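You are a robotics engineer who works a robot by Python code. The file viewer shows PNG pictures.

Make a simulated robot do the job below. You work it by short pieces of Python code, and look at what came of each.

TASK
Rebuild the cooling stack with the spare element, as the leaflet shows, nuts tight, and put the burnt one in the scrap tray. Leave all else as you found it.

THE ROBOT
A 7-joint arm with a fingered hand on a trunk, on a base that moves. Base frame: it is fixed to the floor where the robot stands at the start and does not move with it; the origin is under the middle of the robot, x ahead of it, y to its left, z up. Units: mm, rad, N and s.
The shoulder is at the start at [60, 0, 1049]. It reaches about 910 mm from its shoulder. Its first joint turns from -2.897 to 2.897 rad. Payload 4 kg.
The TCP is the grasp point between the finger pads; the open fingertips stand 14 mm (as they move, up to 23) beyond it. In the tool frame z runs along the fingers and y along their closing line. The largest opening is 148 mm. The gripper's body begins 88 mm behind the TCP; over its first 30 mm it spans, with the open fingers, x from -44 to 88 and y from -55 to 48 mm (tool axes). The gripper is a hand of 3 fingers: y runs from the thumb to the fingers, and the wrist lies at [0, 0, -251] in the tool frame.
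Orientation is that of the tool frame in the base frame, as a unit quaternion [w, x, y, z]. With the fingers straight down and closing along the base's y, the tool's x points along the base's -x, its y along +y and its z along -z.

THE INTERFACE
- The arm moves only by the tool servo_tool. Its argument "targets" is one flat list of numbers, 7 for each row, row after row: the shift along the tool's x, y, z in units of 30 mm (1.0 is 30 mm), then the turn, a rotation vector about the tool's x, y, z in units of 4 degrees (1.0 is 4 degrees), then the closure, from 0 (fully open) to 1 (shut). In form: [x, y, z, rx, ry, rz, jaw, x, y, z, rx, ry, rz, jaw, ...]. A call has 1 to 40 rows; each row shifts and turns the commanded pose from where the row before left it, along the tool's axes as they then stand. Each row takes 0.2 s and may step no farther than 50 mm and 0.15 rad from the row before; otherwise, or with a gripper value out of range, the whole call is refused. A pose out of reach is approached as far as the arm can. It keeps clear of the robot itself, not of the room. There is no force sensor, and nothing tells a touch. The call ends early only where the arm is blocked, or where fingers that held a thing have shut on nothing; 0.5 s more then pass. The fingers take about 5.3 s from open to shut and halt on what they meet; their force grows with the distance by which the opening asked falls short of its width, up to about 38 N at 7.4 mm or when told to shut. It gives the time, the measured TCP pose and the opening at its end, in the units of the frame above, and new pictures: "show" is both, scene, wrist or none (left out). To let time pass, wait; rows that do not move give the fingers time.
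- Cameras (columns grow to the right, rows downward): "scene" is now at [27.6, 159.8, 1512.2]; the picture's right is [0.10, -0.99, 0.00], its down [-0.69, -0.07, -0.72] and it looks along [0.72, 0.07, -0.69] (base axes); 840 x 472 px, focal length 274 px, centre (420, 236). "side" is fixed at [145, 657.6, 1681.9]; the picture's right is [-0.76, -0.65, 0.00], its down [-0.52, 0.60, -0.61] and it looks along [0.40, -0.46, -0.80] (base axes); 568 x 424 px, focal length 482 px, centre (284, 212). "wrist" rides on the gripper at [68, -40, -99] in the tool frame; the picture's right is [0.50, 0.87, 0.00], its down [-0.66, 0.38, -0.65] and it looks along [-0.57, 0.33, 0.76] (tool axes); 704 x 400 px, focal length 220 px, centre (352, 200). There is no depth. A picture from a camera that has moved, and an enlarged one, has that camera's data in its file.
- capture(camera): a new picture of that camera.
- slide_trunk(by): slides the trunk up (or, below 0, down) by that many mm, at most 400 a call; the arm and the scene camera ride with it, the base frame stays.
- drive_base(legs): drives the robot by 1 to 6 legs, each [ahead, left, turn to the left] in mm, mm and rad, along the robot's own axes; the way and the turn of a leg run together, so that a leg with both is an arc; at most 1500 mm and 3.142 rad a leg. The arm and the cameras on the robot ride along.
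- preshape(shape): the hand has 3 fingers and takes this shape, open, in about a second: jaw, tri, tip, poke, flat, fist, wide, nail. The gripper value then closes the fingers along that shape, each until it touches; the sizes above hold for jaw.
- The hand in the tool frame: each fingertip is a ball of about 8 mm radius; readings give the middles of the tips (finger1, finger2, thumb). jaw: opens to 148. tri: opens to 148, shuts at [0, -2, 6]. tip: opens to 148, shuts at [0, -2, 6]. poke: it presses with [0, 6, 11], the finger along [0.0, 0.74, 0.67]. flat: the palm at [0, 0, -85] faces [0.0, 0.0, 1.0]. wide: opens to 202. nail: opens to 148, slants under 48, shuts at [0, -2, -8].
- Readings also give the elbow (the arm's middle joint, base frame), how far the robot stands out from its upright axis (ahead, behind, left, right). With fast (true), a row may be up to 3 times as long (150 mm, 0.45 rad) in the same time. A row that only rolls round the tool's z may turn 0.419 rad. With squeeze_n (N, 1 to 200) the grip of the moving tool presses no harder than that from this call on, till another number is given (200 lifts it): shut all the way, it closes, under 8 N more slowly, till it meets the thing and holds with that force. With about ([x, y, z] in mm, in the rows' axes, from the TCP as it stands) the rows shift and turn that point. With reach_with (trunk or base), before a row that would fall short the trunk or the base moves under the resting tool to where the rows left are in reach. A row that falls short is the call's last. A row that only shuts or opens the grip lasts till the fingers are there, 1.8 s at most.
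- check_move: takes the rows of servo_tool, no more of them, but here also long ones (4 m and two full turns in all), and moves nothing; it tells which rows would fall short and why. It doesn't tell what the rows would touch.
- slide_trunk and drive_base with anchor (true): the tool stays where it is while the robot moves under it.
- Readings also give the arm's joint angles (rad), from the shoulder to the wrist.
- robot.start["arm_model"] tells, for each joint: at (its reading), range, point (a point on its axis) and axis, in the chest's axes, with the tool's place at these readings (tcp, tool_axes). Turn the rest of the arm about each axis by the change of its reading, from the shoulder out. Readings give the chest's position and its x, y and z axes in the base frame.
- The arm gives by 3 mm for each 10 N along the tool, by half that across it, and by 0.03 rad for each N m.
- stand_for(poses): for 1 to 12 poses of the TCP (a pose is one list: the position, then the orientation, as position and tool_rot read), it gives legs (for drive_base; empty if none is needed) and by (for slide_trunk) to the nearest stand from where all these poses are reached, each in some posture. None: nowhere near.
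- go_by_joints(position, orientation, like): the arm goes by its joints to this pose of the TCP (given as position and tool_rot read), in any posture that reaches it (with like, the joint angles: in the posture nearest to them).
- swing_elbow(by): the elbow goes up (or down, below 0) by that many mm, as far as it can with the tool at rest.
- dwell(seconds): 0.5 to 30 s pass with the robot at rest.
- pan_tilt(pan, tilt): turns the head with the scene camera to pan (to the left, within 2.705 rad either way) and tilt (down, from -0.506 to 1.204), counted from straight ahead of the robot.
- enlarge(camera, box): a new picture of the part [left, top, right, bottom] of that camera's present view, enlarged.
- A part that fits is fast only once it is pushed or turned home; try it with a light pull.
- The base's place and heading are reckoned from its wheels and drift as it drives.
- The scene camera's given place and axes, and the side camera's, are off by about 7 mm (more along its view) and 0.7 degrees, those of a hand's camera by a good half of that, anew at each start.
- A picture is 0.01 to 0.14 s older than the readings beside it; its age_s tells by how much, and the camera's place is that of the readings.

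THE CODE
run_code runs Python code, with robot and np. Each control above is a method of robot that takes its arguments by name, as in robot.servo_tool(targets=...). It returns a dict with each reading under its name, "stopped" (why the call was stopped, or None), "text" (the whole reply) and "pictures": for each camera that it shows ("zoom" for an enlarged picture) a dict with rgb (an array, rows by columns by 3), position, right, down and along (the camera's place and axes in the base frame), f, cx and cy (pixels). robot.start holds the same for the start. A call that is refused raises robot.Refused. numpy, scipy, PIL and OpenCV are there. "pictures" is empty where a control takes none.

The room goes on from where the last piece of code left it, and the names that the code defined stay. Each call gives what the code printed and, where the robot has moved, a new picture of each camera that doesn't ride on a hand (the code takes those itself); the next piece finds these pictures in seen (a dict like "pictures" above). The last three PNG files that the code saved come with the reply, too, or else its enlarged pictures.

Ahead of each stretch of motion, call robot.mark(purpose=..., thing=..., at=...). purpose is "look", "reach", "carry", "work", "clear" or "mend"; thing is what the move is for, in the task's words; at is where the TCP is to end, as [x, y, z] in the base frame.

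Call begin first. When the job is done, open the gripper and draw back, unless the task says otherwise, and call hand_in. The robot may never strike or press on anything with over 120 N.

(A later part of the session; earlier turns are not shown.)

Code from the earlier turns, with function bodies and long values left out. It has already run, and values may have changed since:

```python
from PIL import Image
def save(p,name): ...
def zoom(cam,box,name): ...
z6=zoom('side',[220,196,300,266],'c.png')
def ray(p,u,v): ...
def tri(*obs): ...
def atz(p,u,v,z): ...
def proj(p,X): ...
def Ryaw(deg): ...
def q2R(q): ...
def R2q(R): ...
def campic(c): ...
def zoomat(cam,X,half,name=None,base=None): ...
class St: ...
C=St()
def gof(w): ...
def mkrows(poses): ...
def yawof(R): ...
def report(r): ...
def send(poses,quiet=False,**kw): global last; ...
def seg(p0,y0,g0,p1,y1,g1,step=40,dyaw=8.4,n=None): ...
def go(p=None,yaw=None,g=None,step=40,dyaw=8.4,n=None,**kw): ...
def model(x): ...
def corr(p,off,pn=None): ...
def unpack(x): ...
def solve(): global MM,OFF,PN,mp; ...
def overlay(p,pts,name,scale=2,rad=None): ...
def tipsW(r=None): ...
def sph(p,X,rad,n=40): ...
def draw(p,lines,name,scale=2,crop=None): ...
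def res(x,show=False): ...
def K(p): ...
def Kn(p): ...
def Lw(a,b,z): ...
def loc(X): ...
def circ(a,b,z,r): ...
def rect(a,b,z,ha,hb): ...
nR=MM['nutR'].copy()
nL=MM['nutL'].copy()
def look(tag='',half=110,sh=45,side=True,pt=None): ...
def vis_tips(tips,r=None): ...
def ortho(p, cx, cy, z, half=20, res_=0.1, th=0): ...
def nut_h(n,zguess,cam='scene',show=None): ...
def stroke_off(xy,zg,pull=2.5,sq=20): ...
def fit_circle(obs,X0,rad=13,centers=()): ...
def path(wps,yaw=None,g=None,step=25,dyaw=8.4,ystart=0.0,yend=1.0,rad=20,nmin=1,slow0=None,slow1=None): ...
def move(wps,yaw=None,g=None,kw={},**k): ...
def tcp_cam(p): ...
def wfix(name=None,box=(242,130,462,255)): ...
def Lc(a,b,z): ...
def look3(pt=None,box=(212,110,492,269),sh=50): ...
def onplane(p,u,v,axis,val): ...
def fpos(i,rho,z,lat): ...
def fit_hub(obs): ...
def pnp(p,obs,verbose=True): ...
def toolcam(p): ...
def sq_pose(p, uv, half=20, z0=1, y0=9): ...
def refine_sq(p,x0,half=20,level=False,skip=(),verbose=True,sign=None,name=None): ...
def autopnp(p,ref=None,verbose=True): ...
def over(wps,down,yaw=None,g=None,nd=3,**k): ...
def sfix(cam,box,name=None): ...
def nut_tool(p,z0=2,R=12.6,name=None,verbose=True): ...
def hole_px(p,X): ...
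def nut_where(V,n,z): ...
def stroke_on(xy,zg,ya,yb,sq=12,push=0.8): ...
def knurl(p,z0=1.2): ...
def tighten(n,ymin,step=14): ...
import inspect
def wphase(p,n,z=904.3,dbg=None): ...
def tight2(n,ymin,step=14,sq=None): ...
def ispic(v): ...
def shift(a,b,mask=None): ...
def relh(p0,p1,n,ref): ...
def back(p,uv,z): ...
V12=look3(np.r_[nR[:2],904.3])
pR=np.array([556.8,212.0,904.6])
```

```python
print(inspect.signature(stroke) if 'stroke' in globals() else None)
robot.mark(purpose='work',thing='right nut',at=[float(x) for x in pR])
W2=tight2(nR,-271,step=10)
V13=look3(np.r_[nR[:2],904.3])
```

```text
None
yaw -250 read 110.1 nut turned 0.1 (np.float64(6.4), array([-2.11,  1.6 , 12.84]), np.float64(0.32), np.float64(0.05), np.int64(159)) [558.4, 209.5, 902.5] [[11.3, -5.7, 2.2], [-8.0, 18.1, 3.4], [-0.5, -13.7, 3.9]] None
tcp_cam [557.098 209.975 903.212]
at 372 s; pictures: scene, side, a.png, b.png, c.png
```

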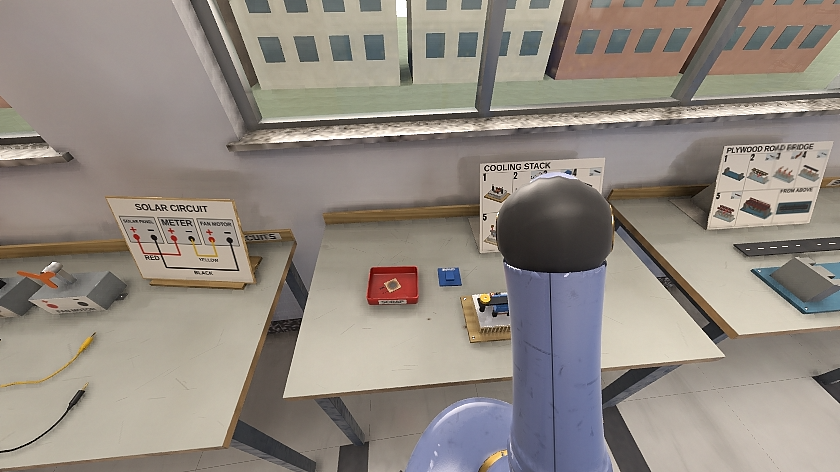

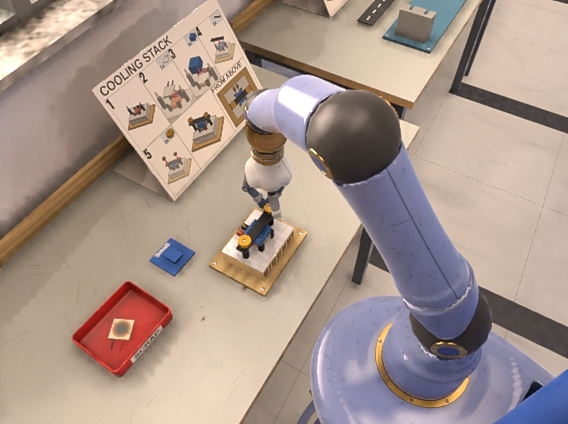

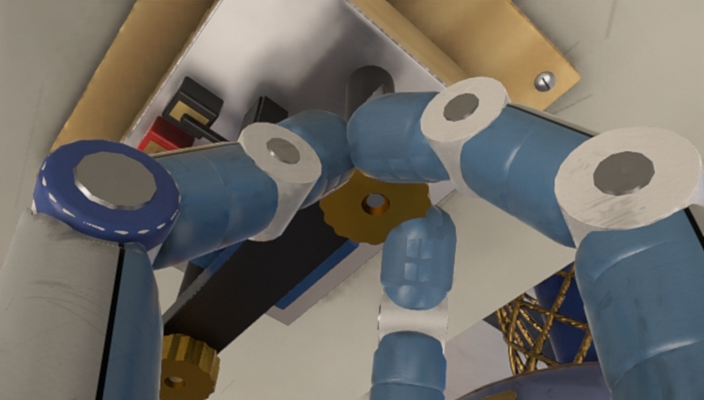

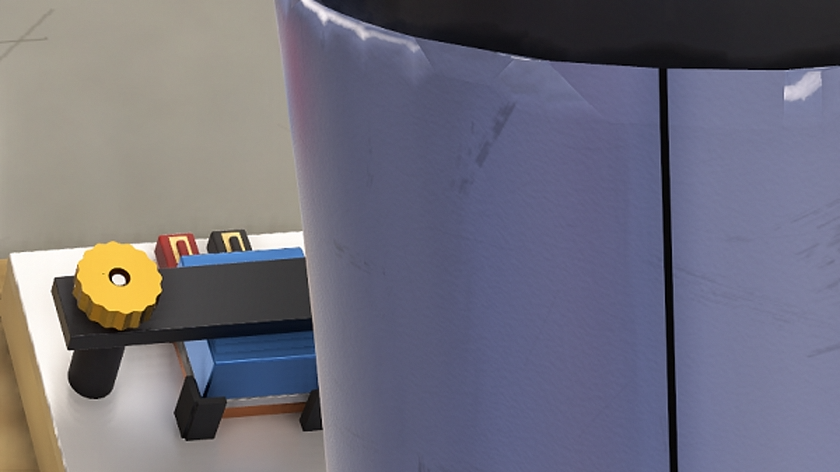

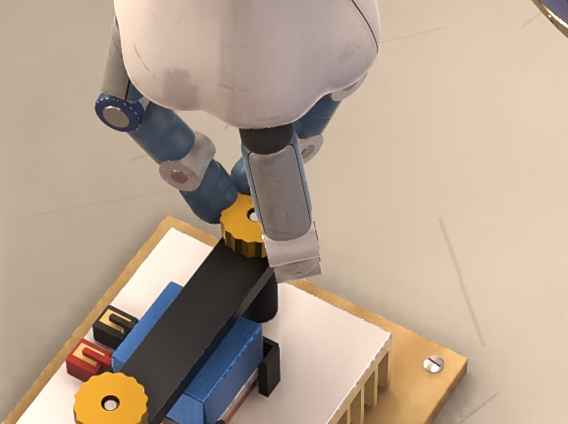

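```python
robot.mark(purpose='clear',thing='right nut',at=[556.8,212.0,938.0])
r=send([(C.p,C.R,0.73)],squeeze_n=35)
print(wphase(wfix('a.png'),nR))
tips=np.array(r['fingertips']);assert np.hypot(tips[:,0],tips[:,1]).min()>24
pL=np.array([540.2,307.4,904.4])
robot.mark(purpose='reach',thing='left nut',at=[float(x) for x in pL])
r=over([np.r_[C.p[:2],938],np.r_[pL[:2],936]],pL,yaw=-135,g=0.73,nd=3,step=16,slow0=8,rad=10)
V14=look3(np.r_[nL[:2],904.3])
print(wphase(wfix(),nL),nut_h(nR,904.3),wphase(V14[1],nR),nut_h(nL,904.3),nut_h(nR,904.3,'side'))
```

```text
t 373.6 pos [553.2, 212.9, 904.8] cmd [556.8 212.  904.6] yaw 110.0 z [-0.003  0.002 -1.   ] w 42.0 j7 2.258 tips [[24.9, 14.5, 6.4], [-23.7, 14.0, 6.8], [0.2, -28.1, 6.1]] stop None
(np.float64(6.9), array([-1.42,  0.49, 12.76]), np.float64(0.35), np.float64(0.1), np.int64(369))
t 377.4 pos [537.4, 307.5, 905.4] cmd [540.2 307.4 904.4] yaw -134.8 z [ 0.003 -0.001 -1.   ] w 41.8 j7 0.721 tips [[25.3, 13.9, 6.0], [-23.7, 14.0, 6.8], [0.2, -28.1, 6.1]] stop None
tcp_cam [537.386 306.134 905.744]
(np.float64(3.7), array([-0.45, -2.07, 12.92]), np.float64(0.32), np.float64(0.06), np.int64(227)) (np.float64(904.39), 0.38, 6.8) (np.float64(6.3), array([ 0.12,  0.28, 12.74]), np.float64(0.29), np.float64(0.03), np.int64(400)) (np.float64(904.5), -0.05, 6.8) (np.float64(900.91), -1.58, 0.1)
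at 377 s; pictures: scene, side, a.png, b.png, c.png
```

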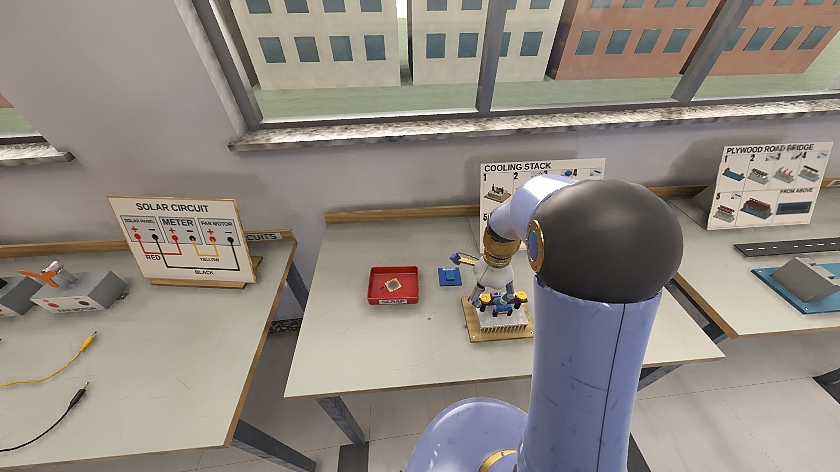

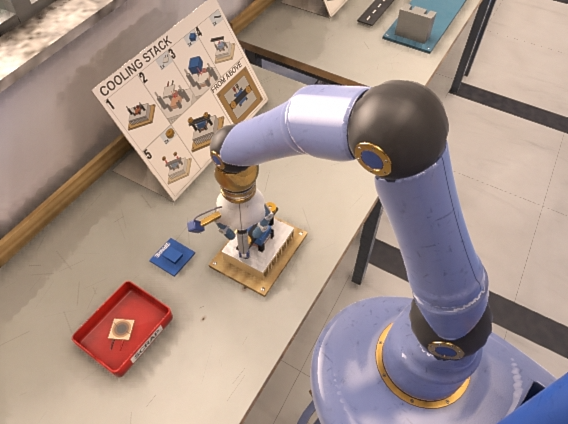

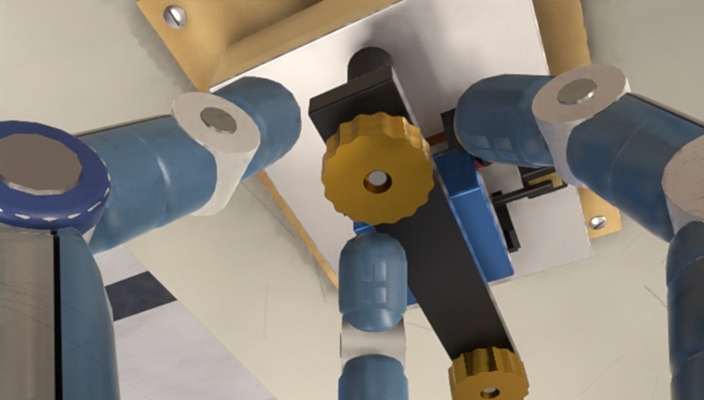

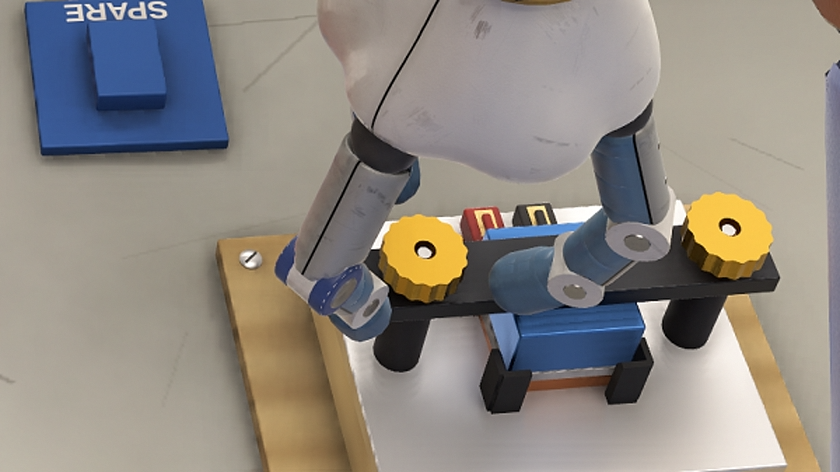

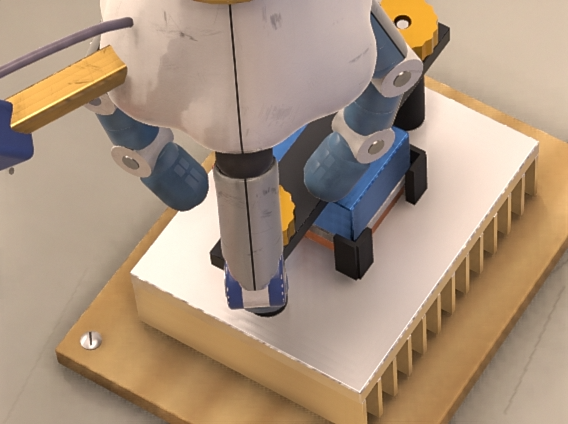

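```python
robot.mark(purpose='work',thing='left nut',at=[float(x) for x in pL])
ph=wphase(wfix(),nL)[0]
pL2=pL+[0.4,0.2,0]
r=send([(C.p,C.R,1.0),(pL2,Ryaw(-143),1.0),(pL2,Ryaw(-155),1.0),(pL2,Ryaw(-167),1.0)],squeeze_n=35);C.yaw=-167
while True:
    k=wphase(wfix('a.png'),nL);d=((ph-k[0])+3)%22.5-3;ph=k[0]
    t=np.array(r['fingertips']);a=np.degrees(np.arctan2(t[:,1],t[:,0]));load=((30-a[0])+(150-a[1]))/2
    print('yaw',C.yaw,'nut turned %.1f'%d,k[0],'load %.0f'%load,r['position'],r['fingertips'])
    if (load>27 and d<4) or load>33 or r['stopped'] or C.yaw-12<-260: break
    r=go(yaw=C.yaw-12,n=1,quiet=True)
```

```text
t 379.9 pos [537.9, 306.9, 906.4] cmd [540.6 307.6 904.4] yaw -167.0 z [-0.002 -0.    -1.   ] w 22.0 j7 1.234 tips [[16.6, 2.4, 3.1], [-11.6, 11.8, 5.1], [-0.3, -16.4, 4.3]] stop None
yaw -167 nut turned 0.1 3.5 load 19 [537.9, 306.9, 906.4] [[16.6, 2.4, 3.1], [-11.6, 11.8, 5.1], [-0.3, -16.4, 4.3]]
yaw -179 nut turned 2.1 1.4 load 21 [539.0, 308.0, 905.5] [[14.3, 1.7, 3.9], [-11.4, 13.1, 5.0], [0.0, -15.2, 4.3]]
yaw -191 nut turned 10.7 13.2 load 21 [539.3, 307.8, 905.4] [[14.3, 1.7, 3.9], [-11.4, 13.1, 5.0], [0.0, -15.2, 4.3]]
yaw -203 nut turned 8.5 4.7 load 21 [539.5, 307.7, 905.4] [[14.3, 1.7, 3.9], [-12.3, 14.2, 5.4], [0.0, -15.2, 4.3]]
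yaw -215 nut turned 1.6 3.1 load 31 [540.0, 307.8, 904.9] [[16.0, -0.2, 3.6], [-8.3, 15.4, 4.2], [0.0, -15.2, 4.3]]
at 383 s; pictures: scene, side, a.png
```

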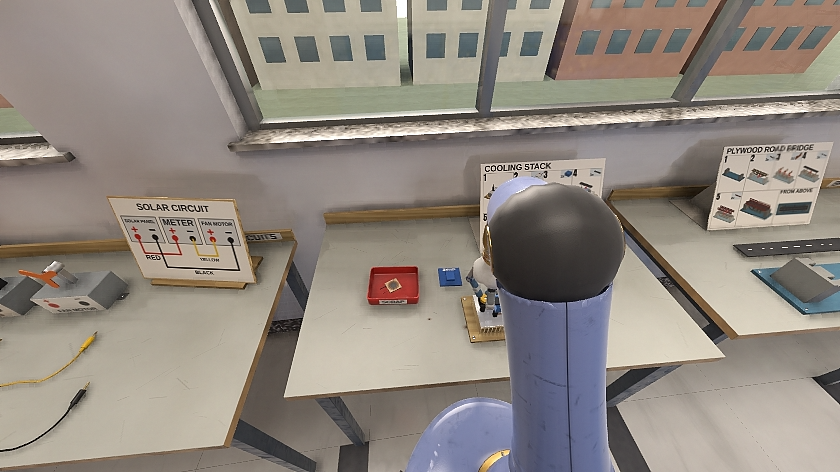

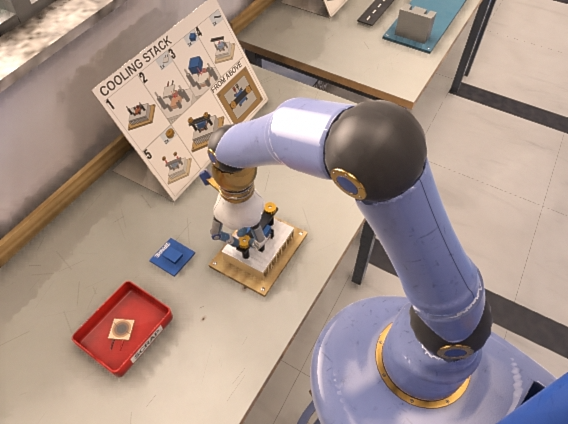

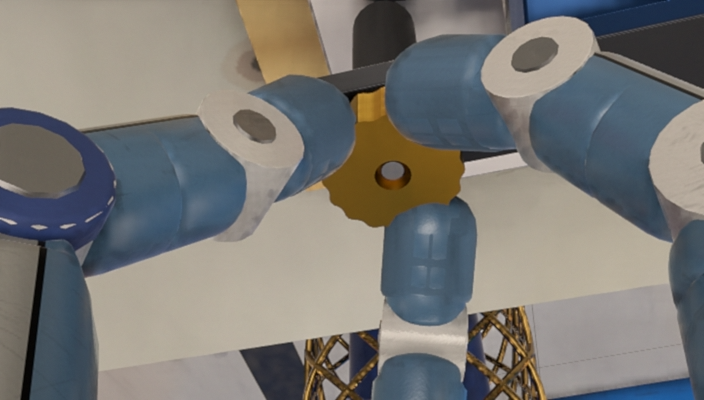

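```python
end=np.array([520.,190.,1070.])
robot.mark(purpose='clear',thing='cooling stack',at=[float(x) for x in end])
r=send([(C.p,C.R,0.73)])
print(wphase(wfix(),nL))
tips=np.array(r['fingertips']);assert np.hypot(tips[:,0],tips[:,1]).min()>24
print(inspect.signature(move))
r=move([np.r_[C.p[:2],975],end],yaw=-160,g=0.45,step=30,slow0=10,slow1=12,rad=30)
F=(zoomat('scene',[548,260,880],50,'a.png'),zoomat('side',[548,260,870],55,'b.png'),zoomat('scene',[635,557,815],45,'c.png'))
print(nut_h(nL,904.3),nut_h(nR,904.3),nut_h(nL,904.3,'side'),nut_h(nR,904.3,'side'))
print([wphase(F[0],n)[0] for n in (nL,nR)])
```

```text
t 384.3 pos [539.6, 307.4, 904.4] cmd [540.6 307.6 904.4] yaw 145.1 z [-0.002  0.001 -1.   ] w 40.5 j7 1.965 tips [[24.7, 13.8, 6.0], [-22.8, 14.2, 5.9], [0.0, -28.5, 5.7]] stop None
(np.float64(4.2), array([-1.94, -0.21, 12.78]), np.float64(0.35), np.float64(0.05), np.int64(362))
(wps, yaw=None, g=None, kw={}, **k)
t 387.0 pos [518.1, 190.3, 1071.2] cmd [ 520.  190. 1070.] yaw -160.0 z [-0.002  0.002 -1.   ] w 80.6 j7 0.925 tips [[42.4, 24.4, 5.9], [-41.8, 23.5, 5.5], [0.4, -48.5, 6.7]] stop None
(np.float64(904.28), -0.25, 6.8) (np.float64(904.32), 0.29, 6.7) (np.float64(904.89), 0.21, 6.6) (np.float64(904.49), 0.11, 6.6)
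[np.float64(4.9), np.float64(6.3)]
at 387 s; pictures: scene, side, a.png, b.png, c.png
```

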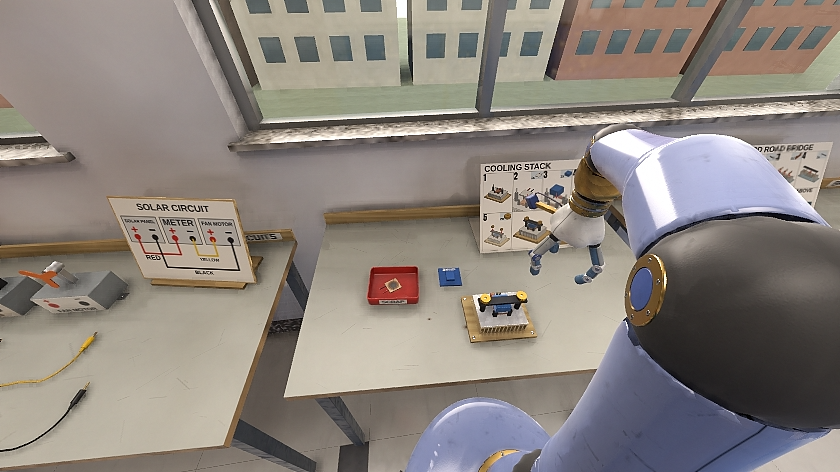

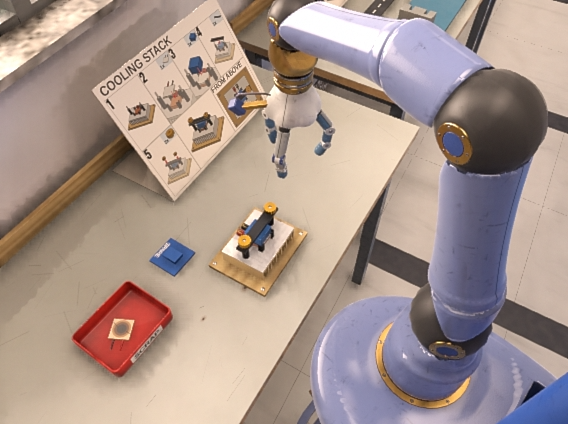

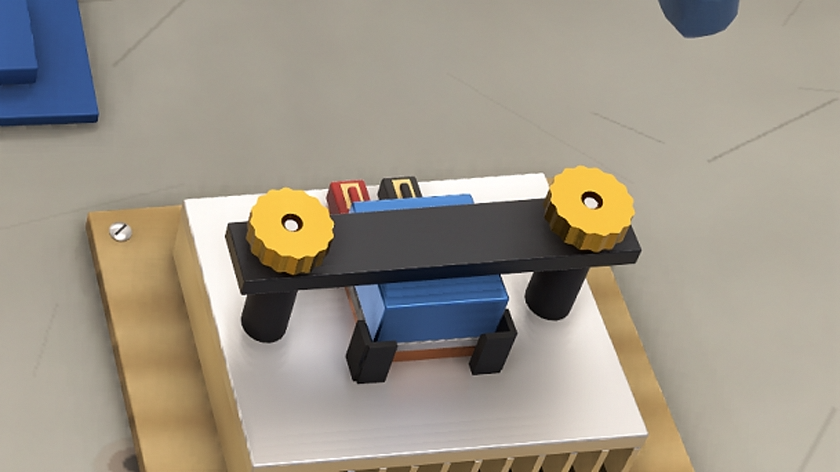

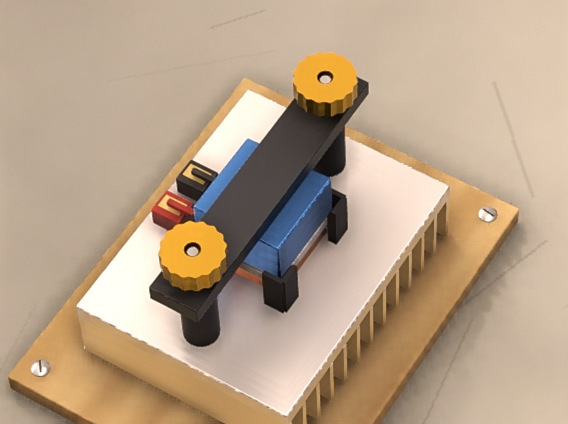

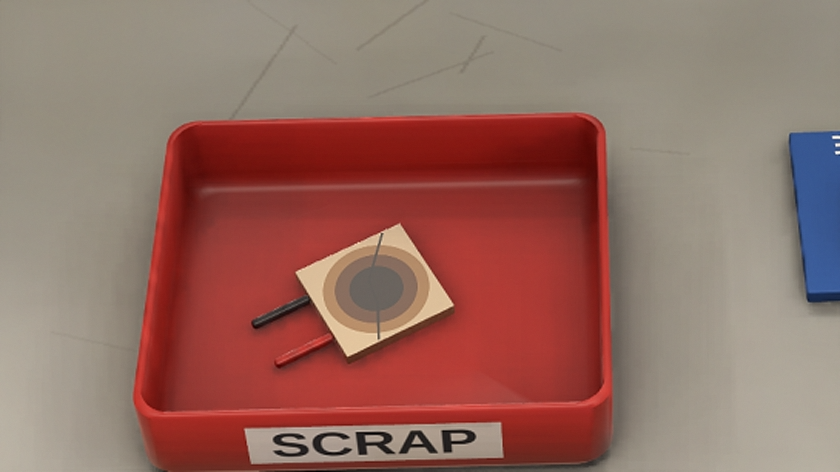

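```python
s0=robot.start['pictures']['side']['rgb'];s1=robot.capture(camera='side')['pictures']['side']['rgb']
o=[ortho(K(p_),548,260,890,half=71,res_=0.25) for p_ in (z6,F[1])]
Image.fromarray(np.vstack([np.hstack([s0,s1]),np.hstack(o)])).save('a.png')
p=robot.enlarge(camera='scene',box=[460,155,640,256])['pictures']['zoom'];save(p,'b.png')
zoomat('wrist',[548,260,880],80,'c.png');
```

```text
at 387 s; pictures: a.png, b.png, c.png
```

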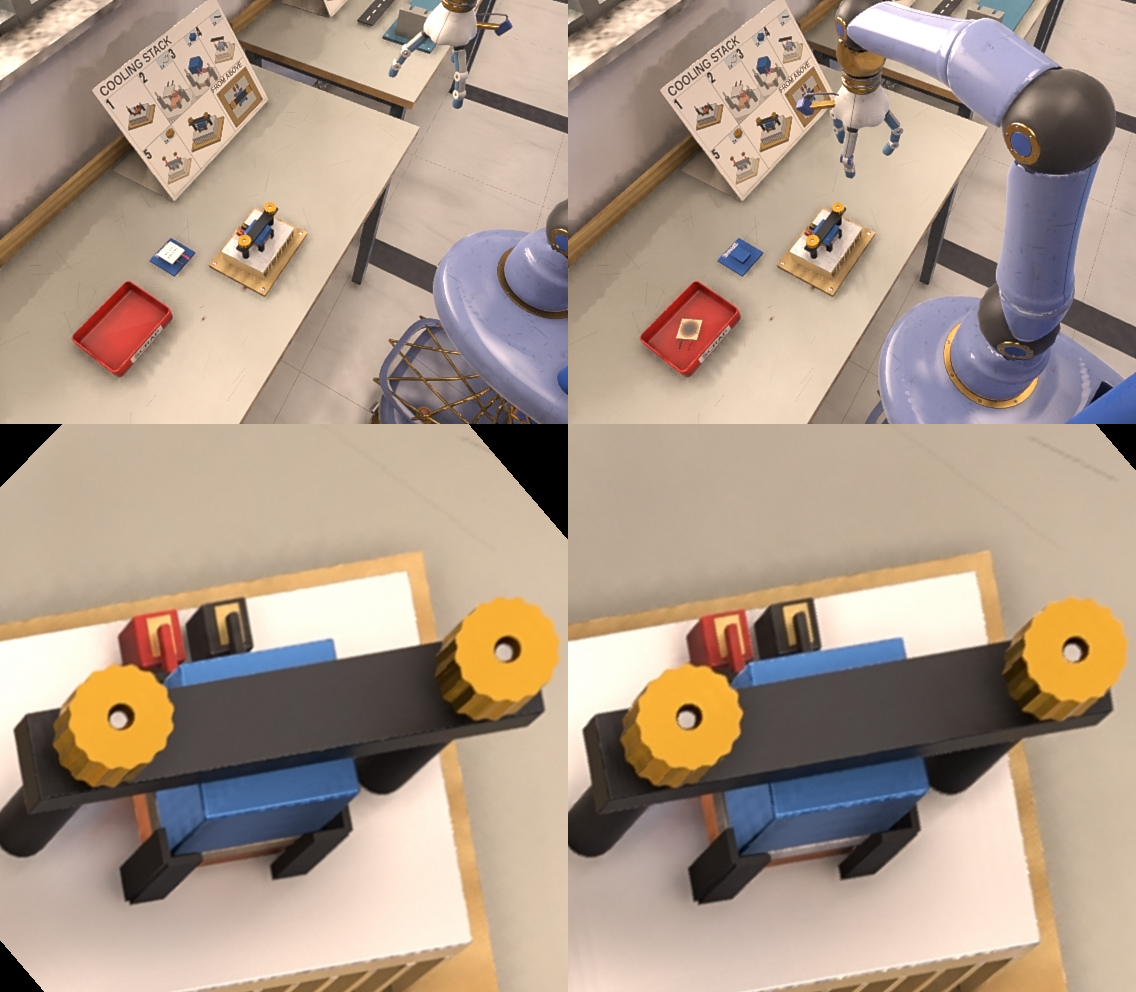

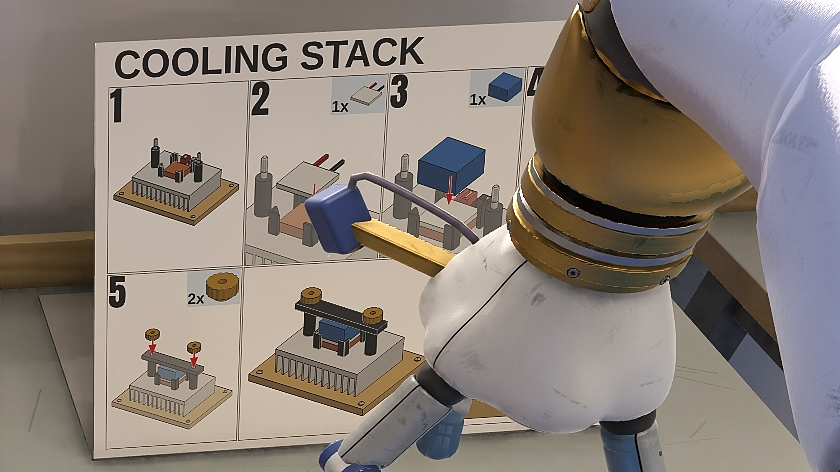

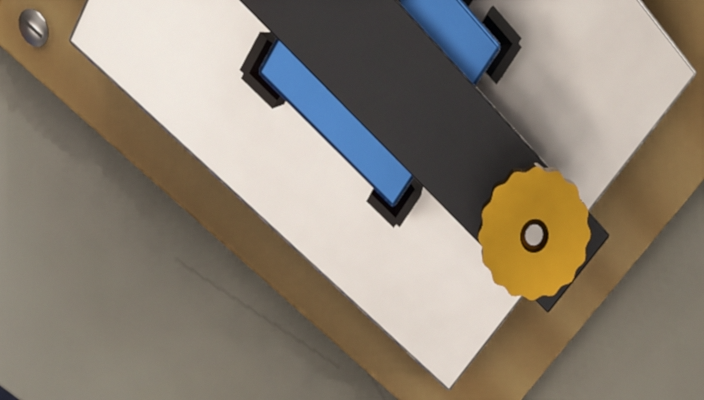

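Request:
hand_in()

```text
Handed in.
```

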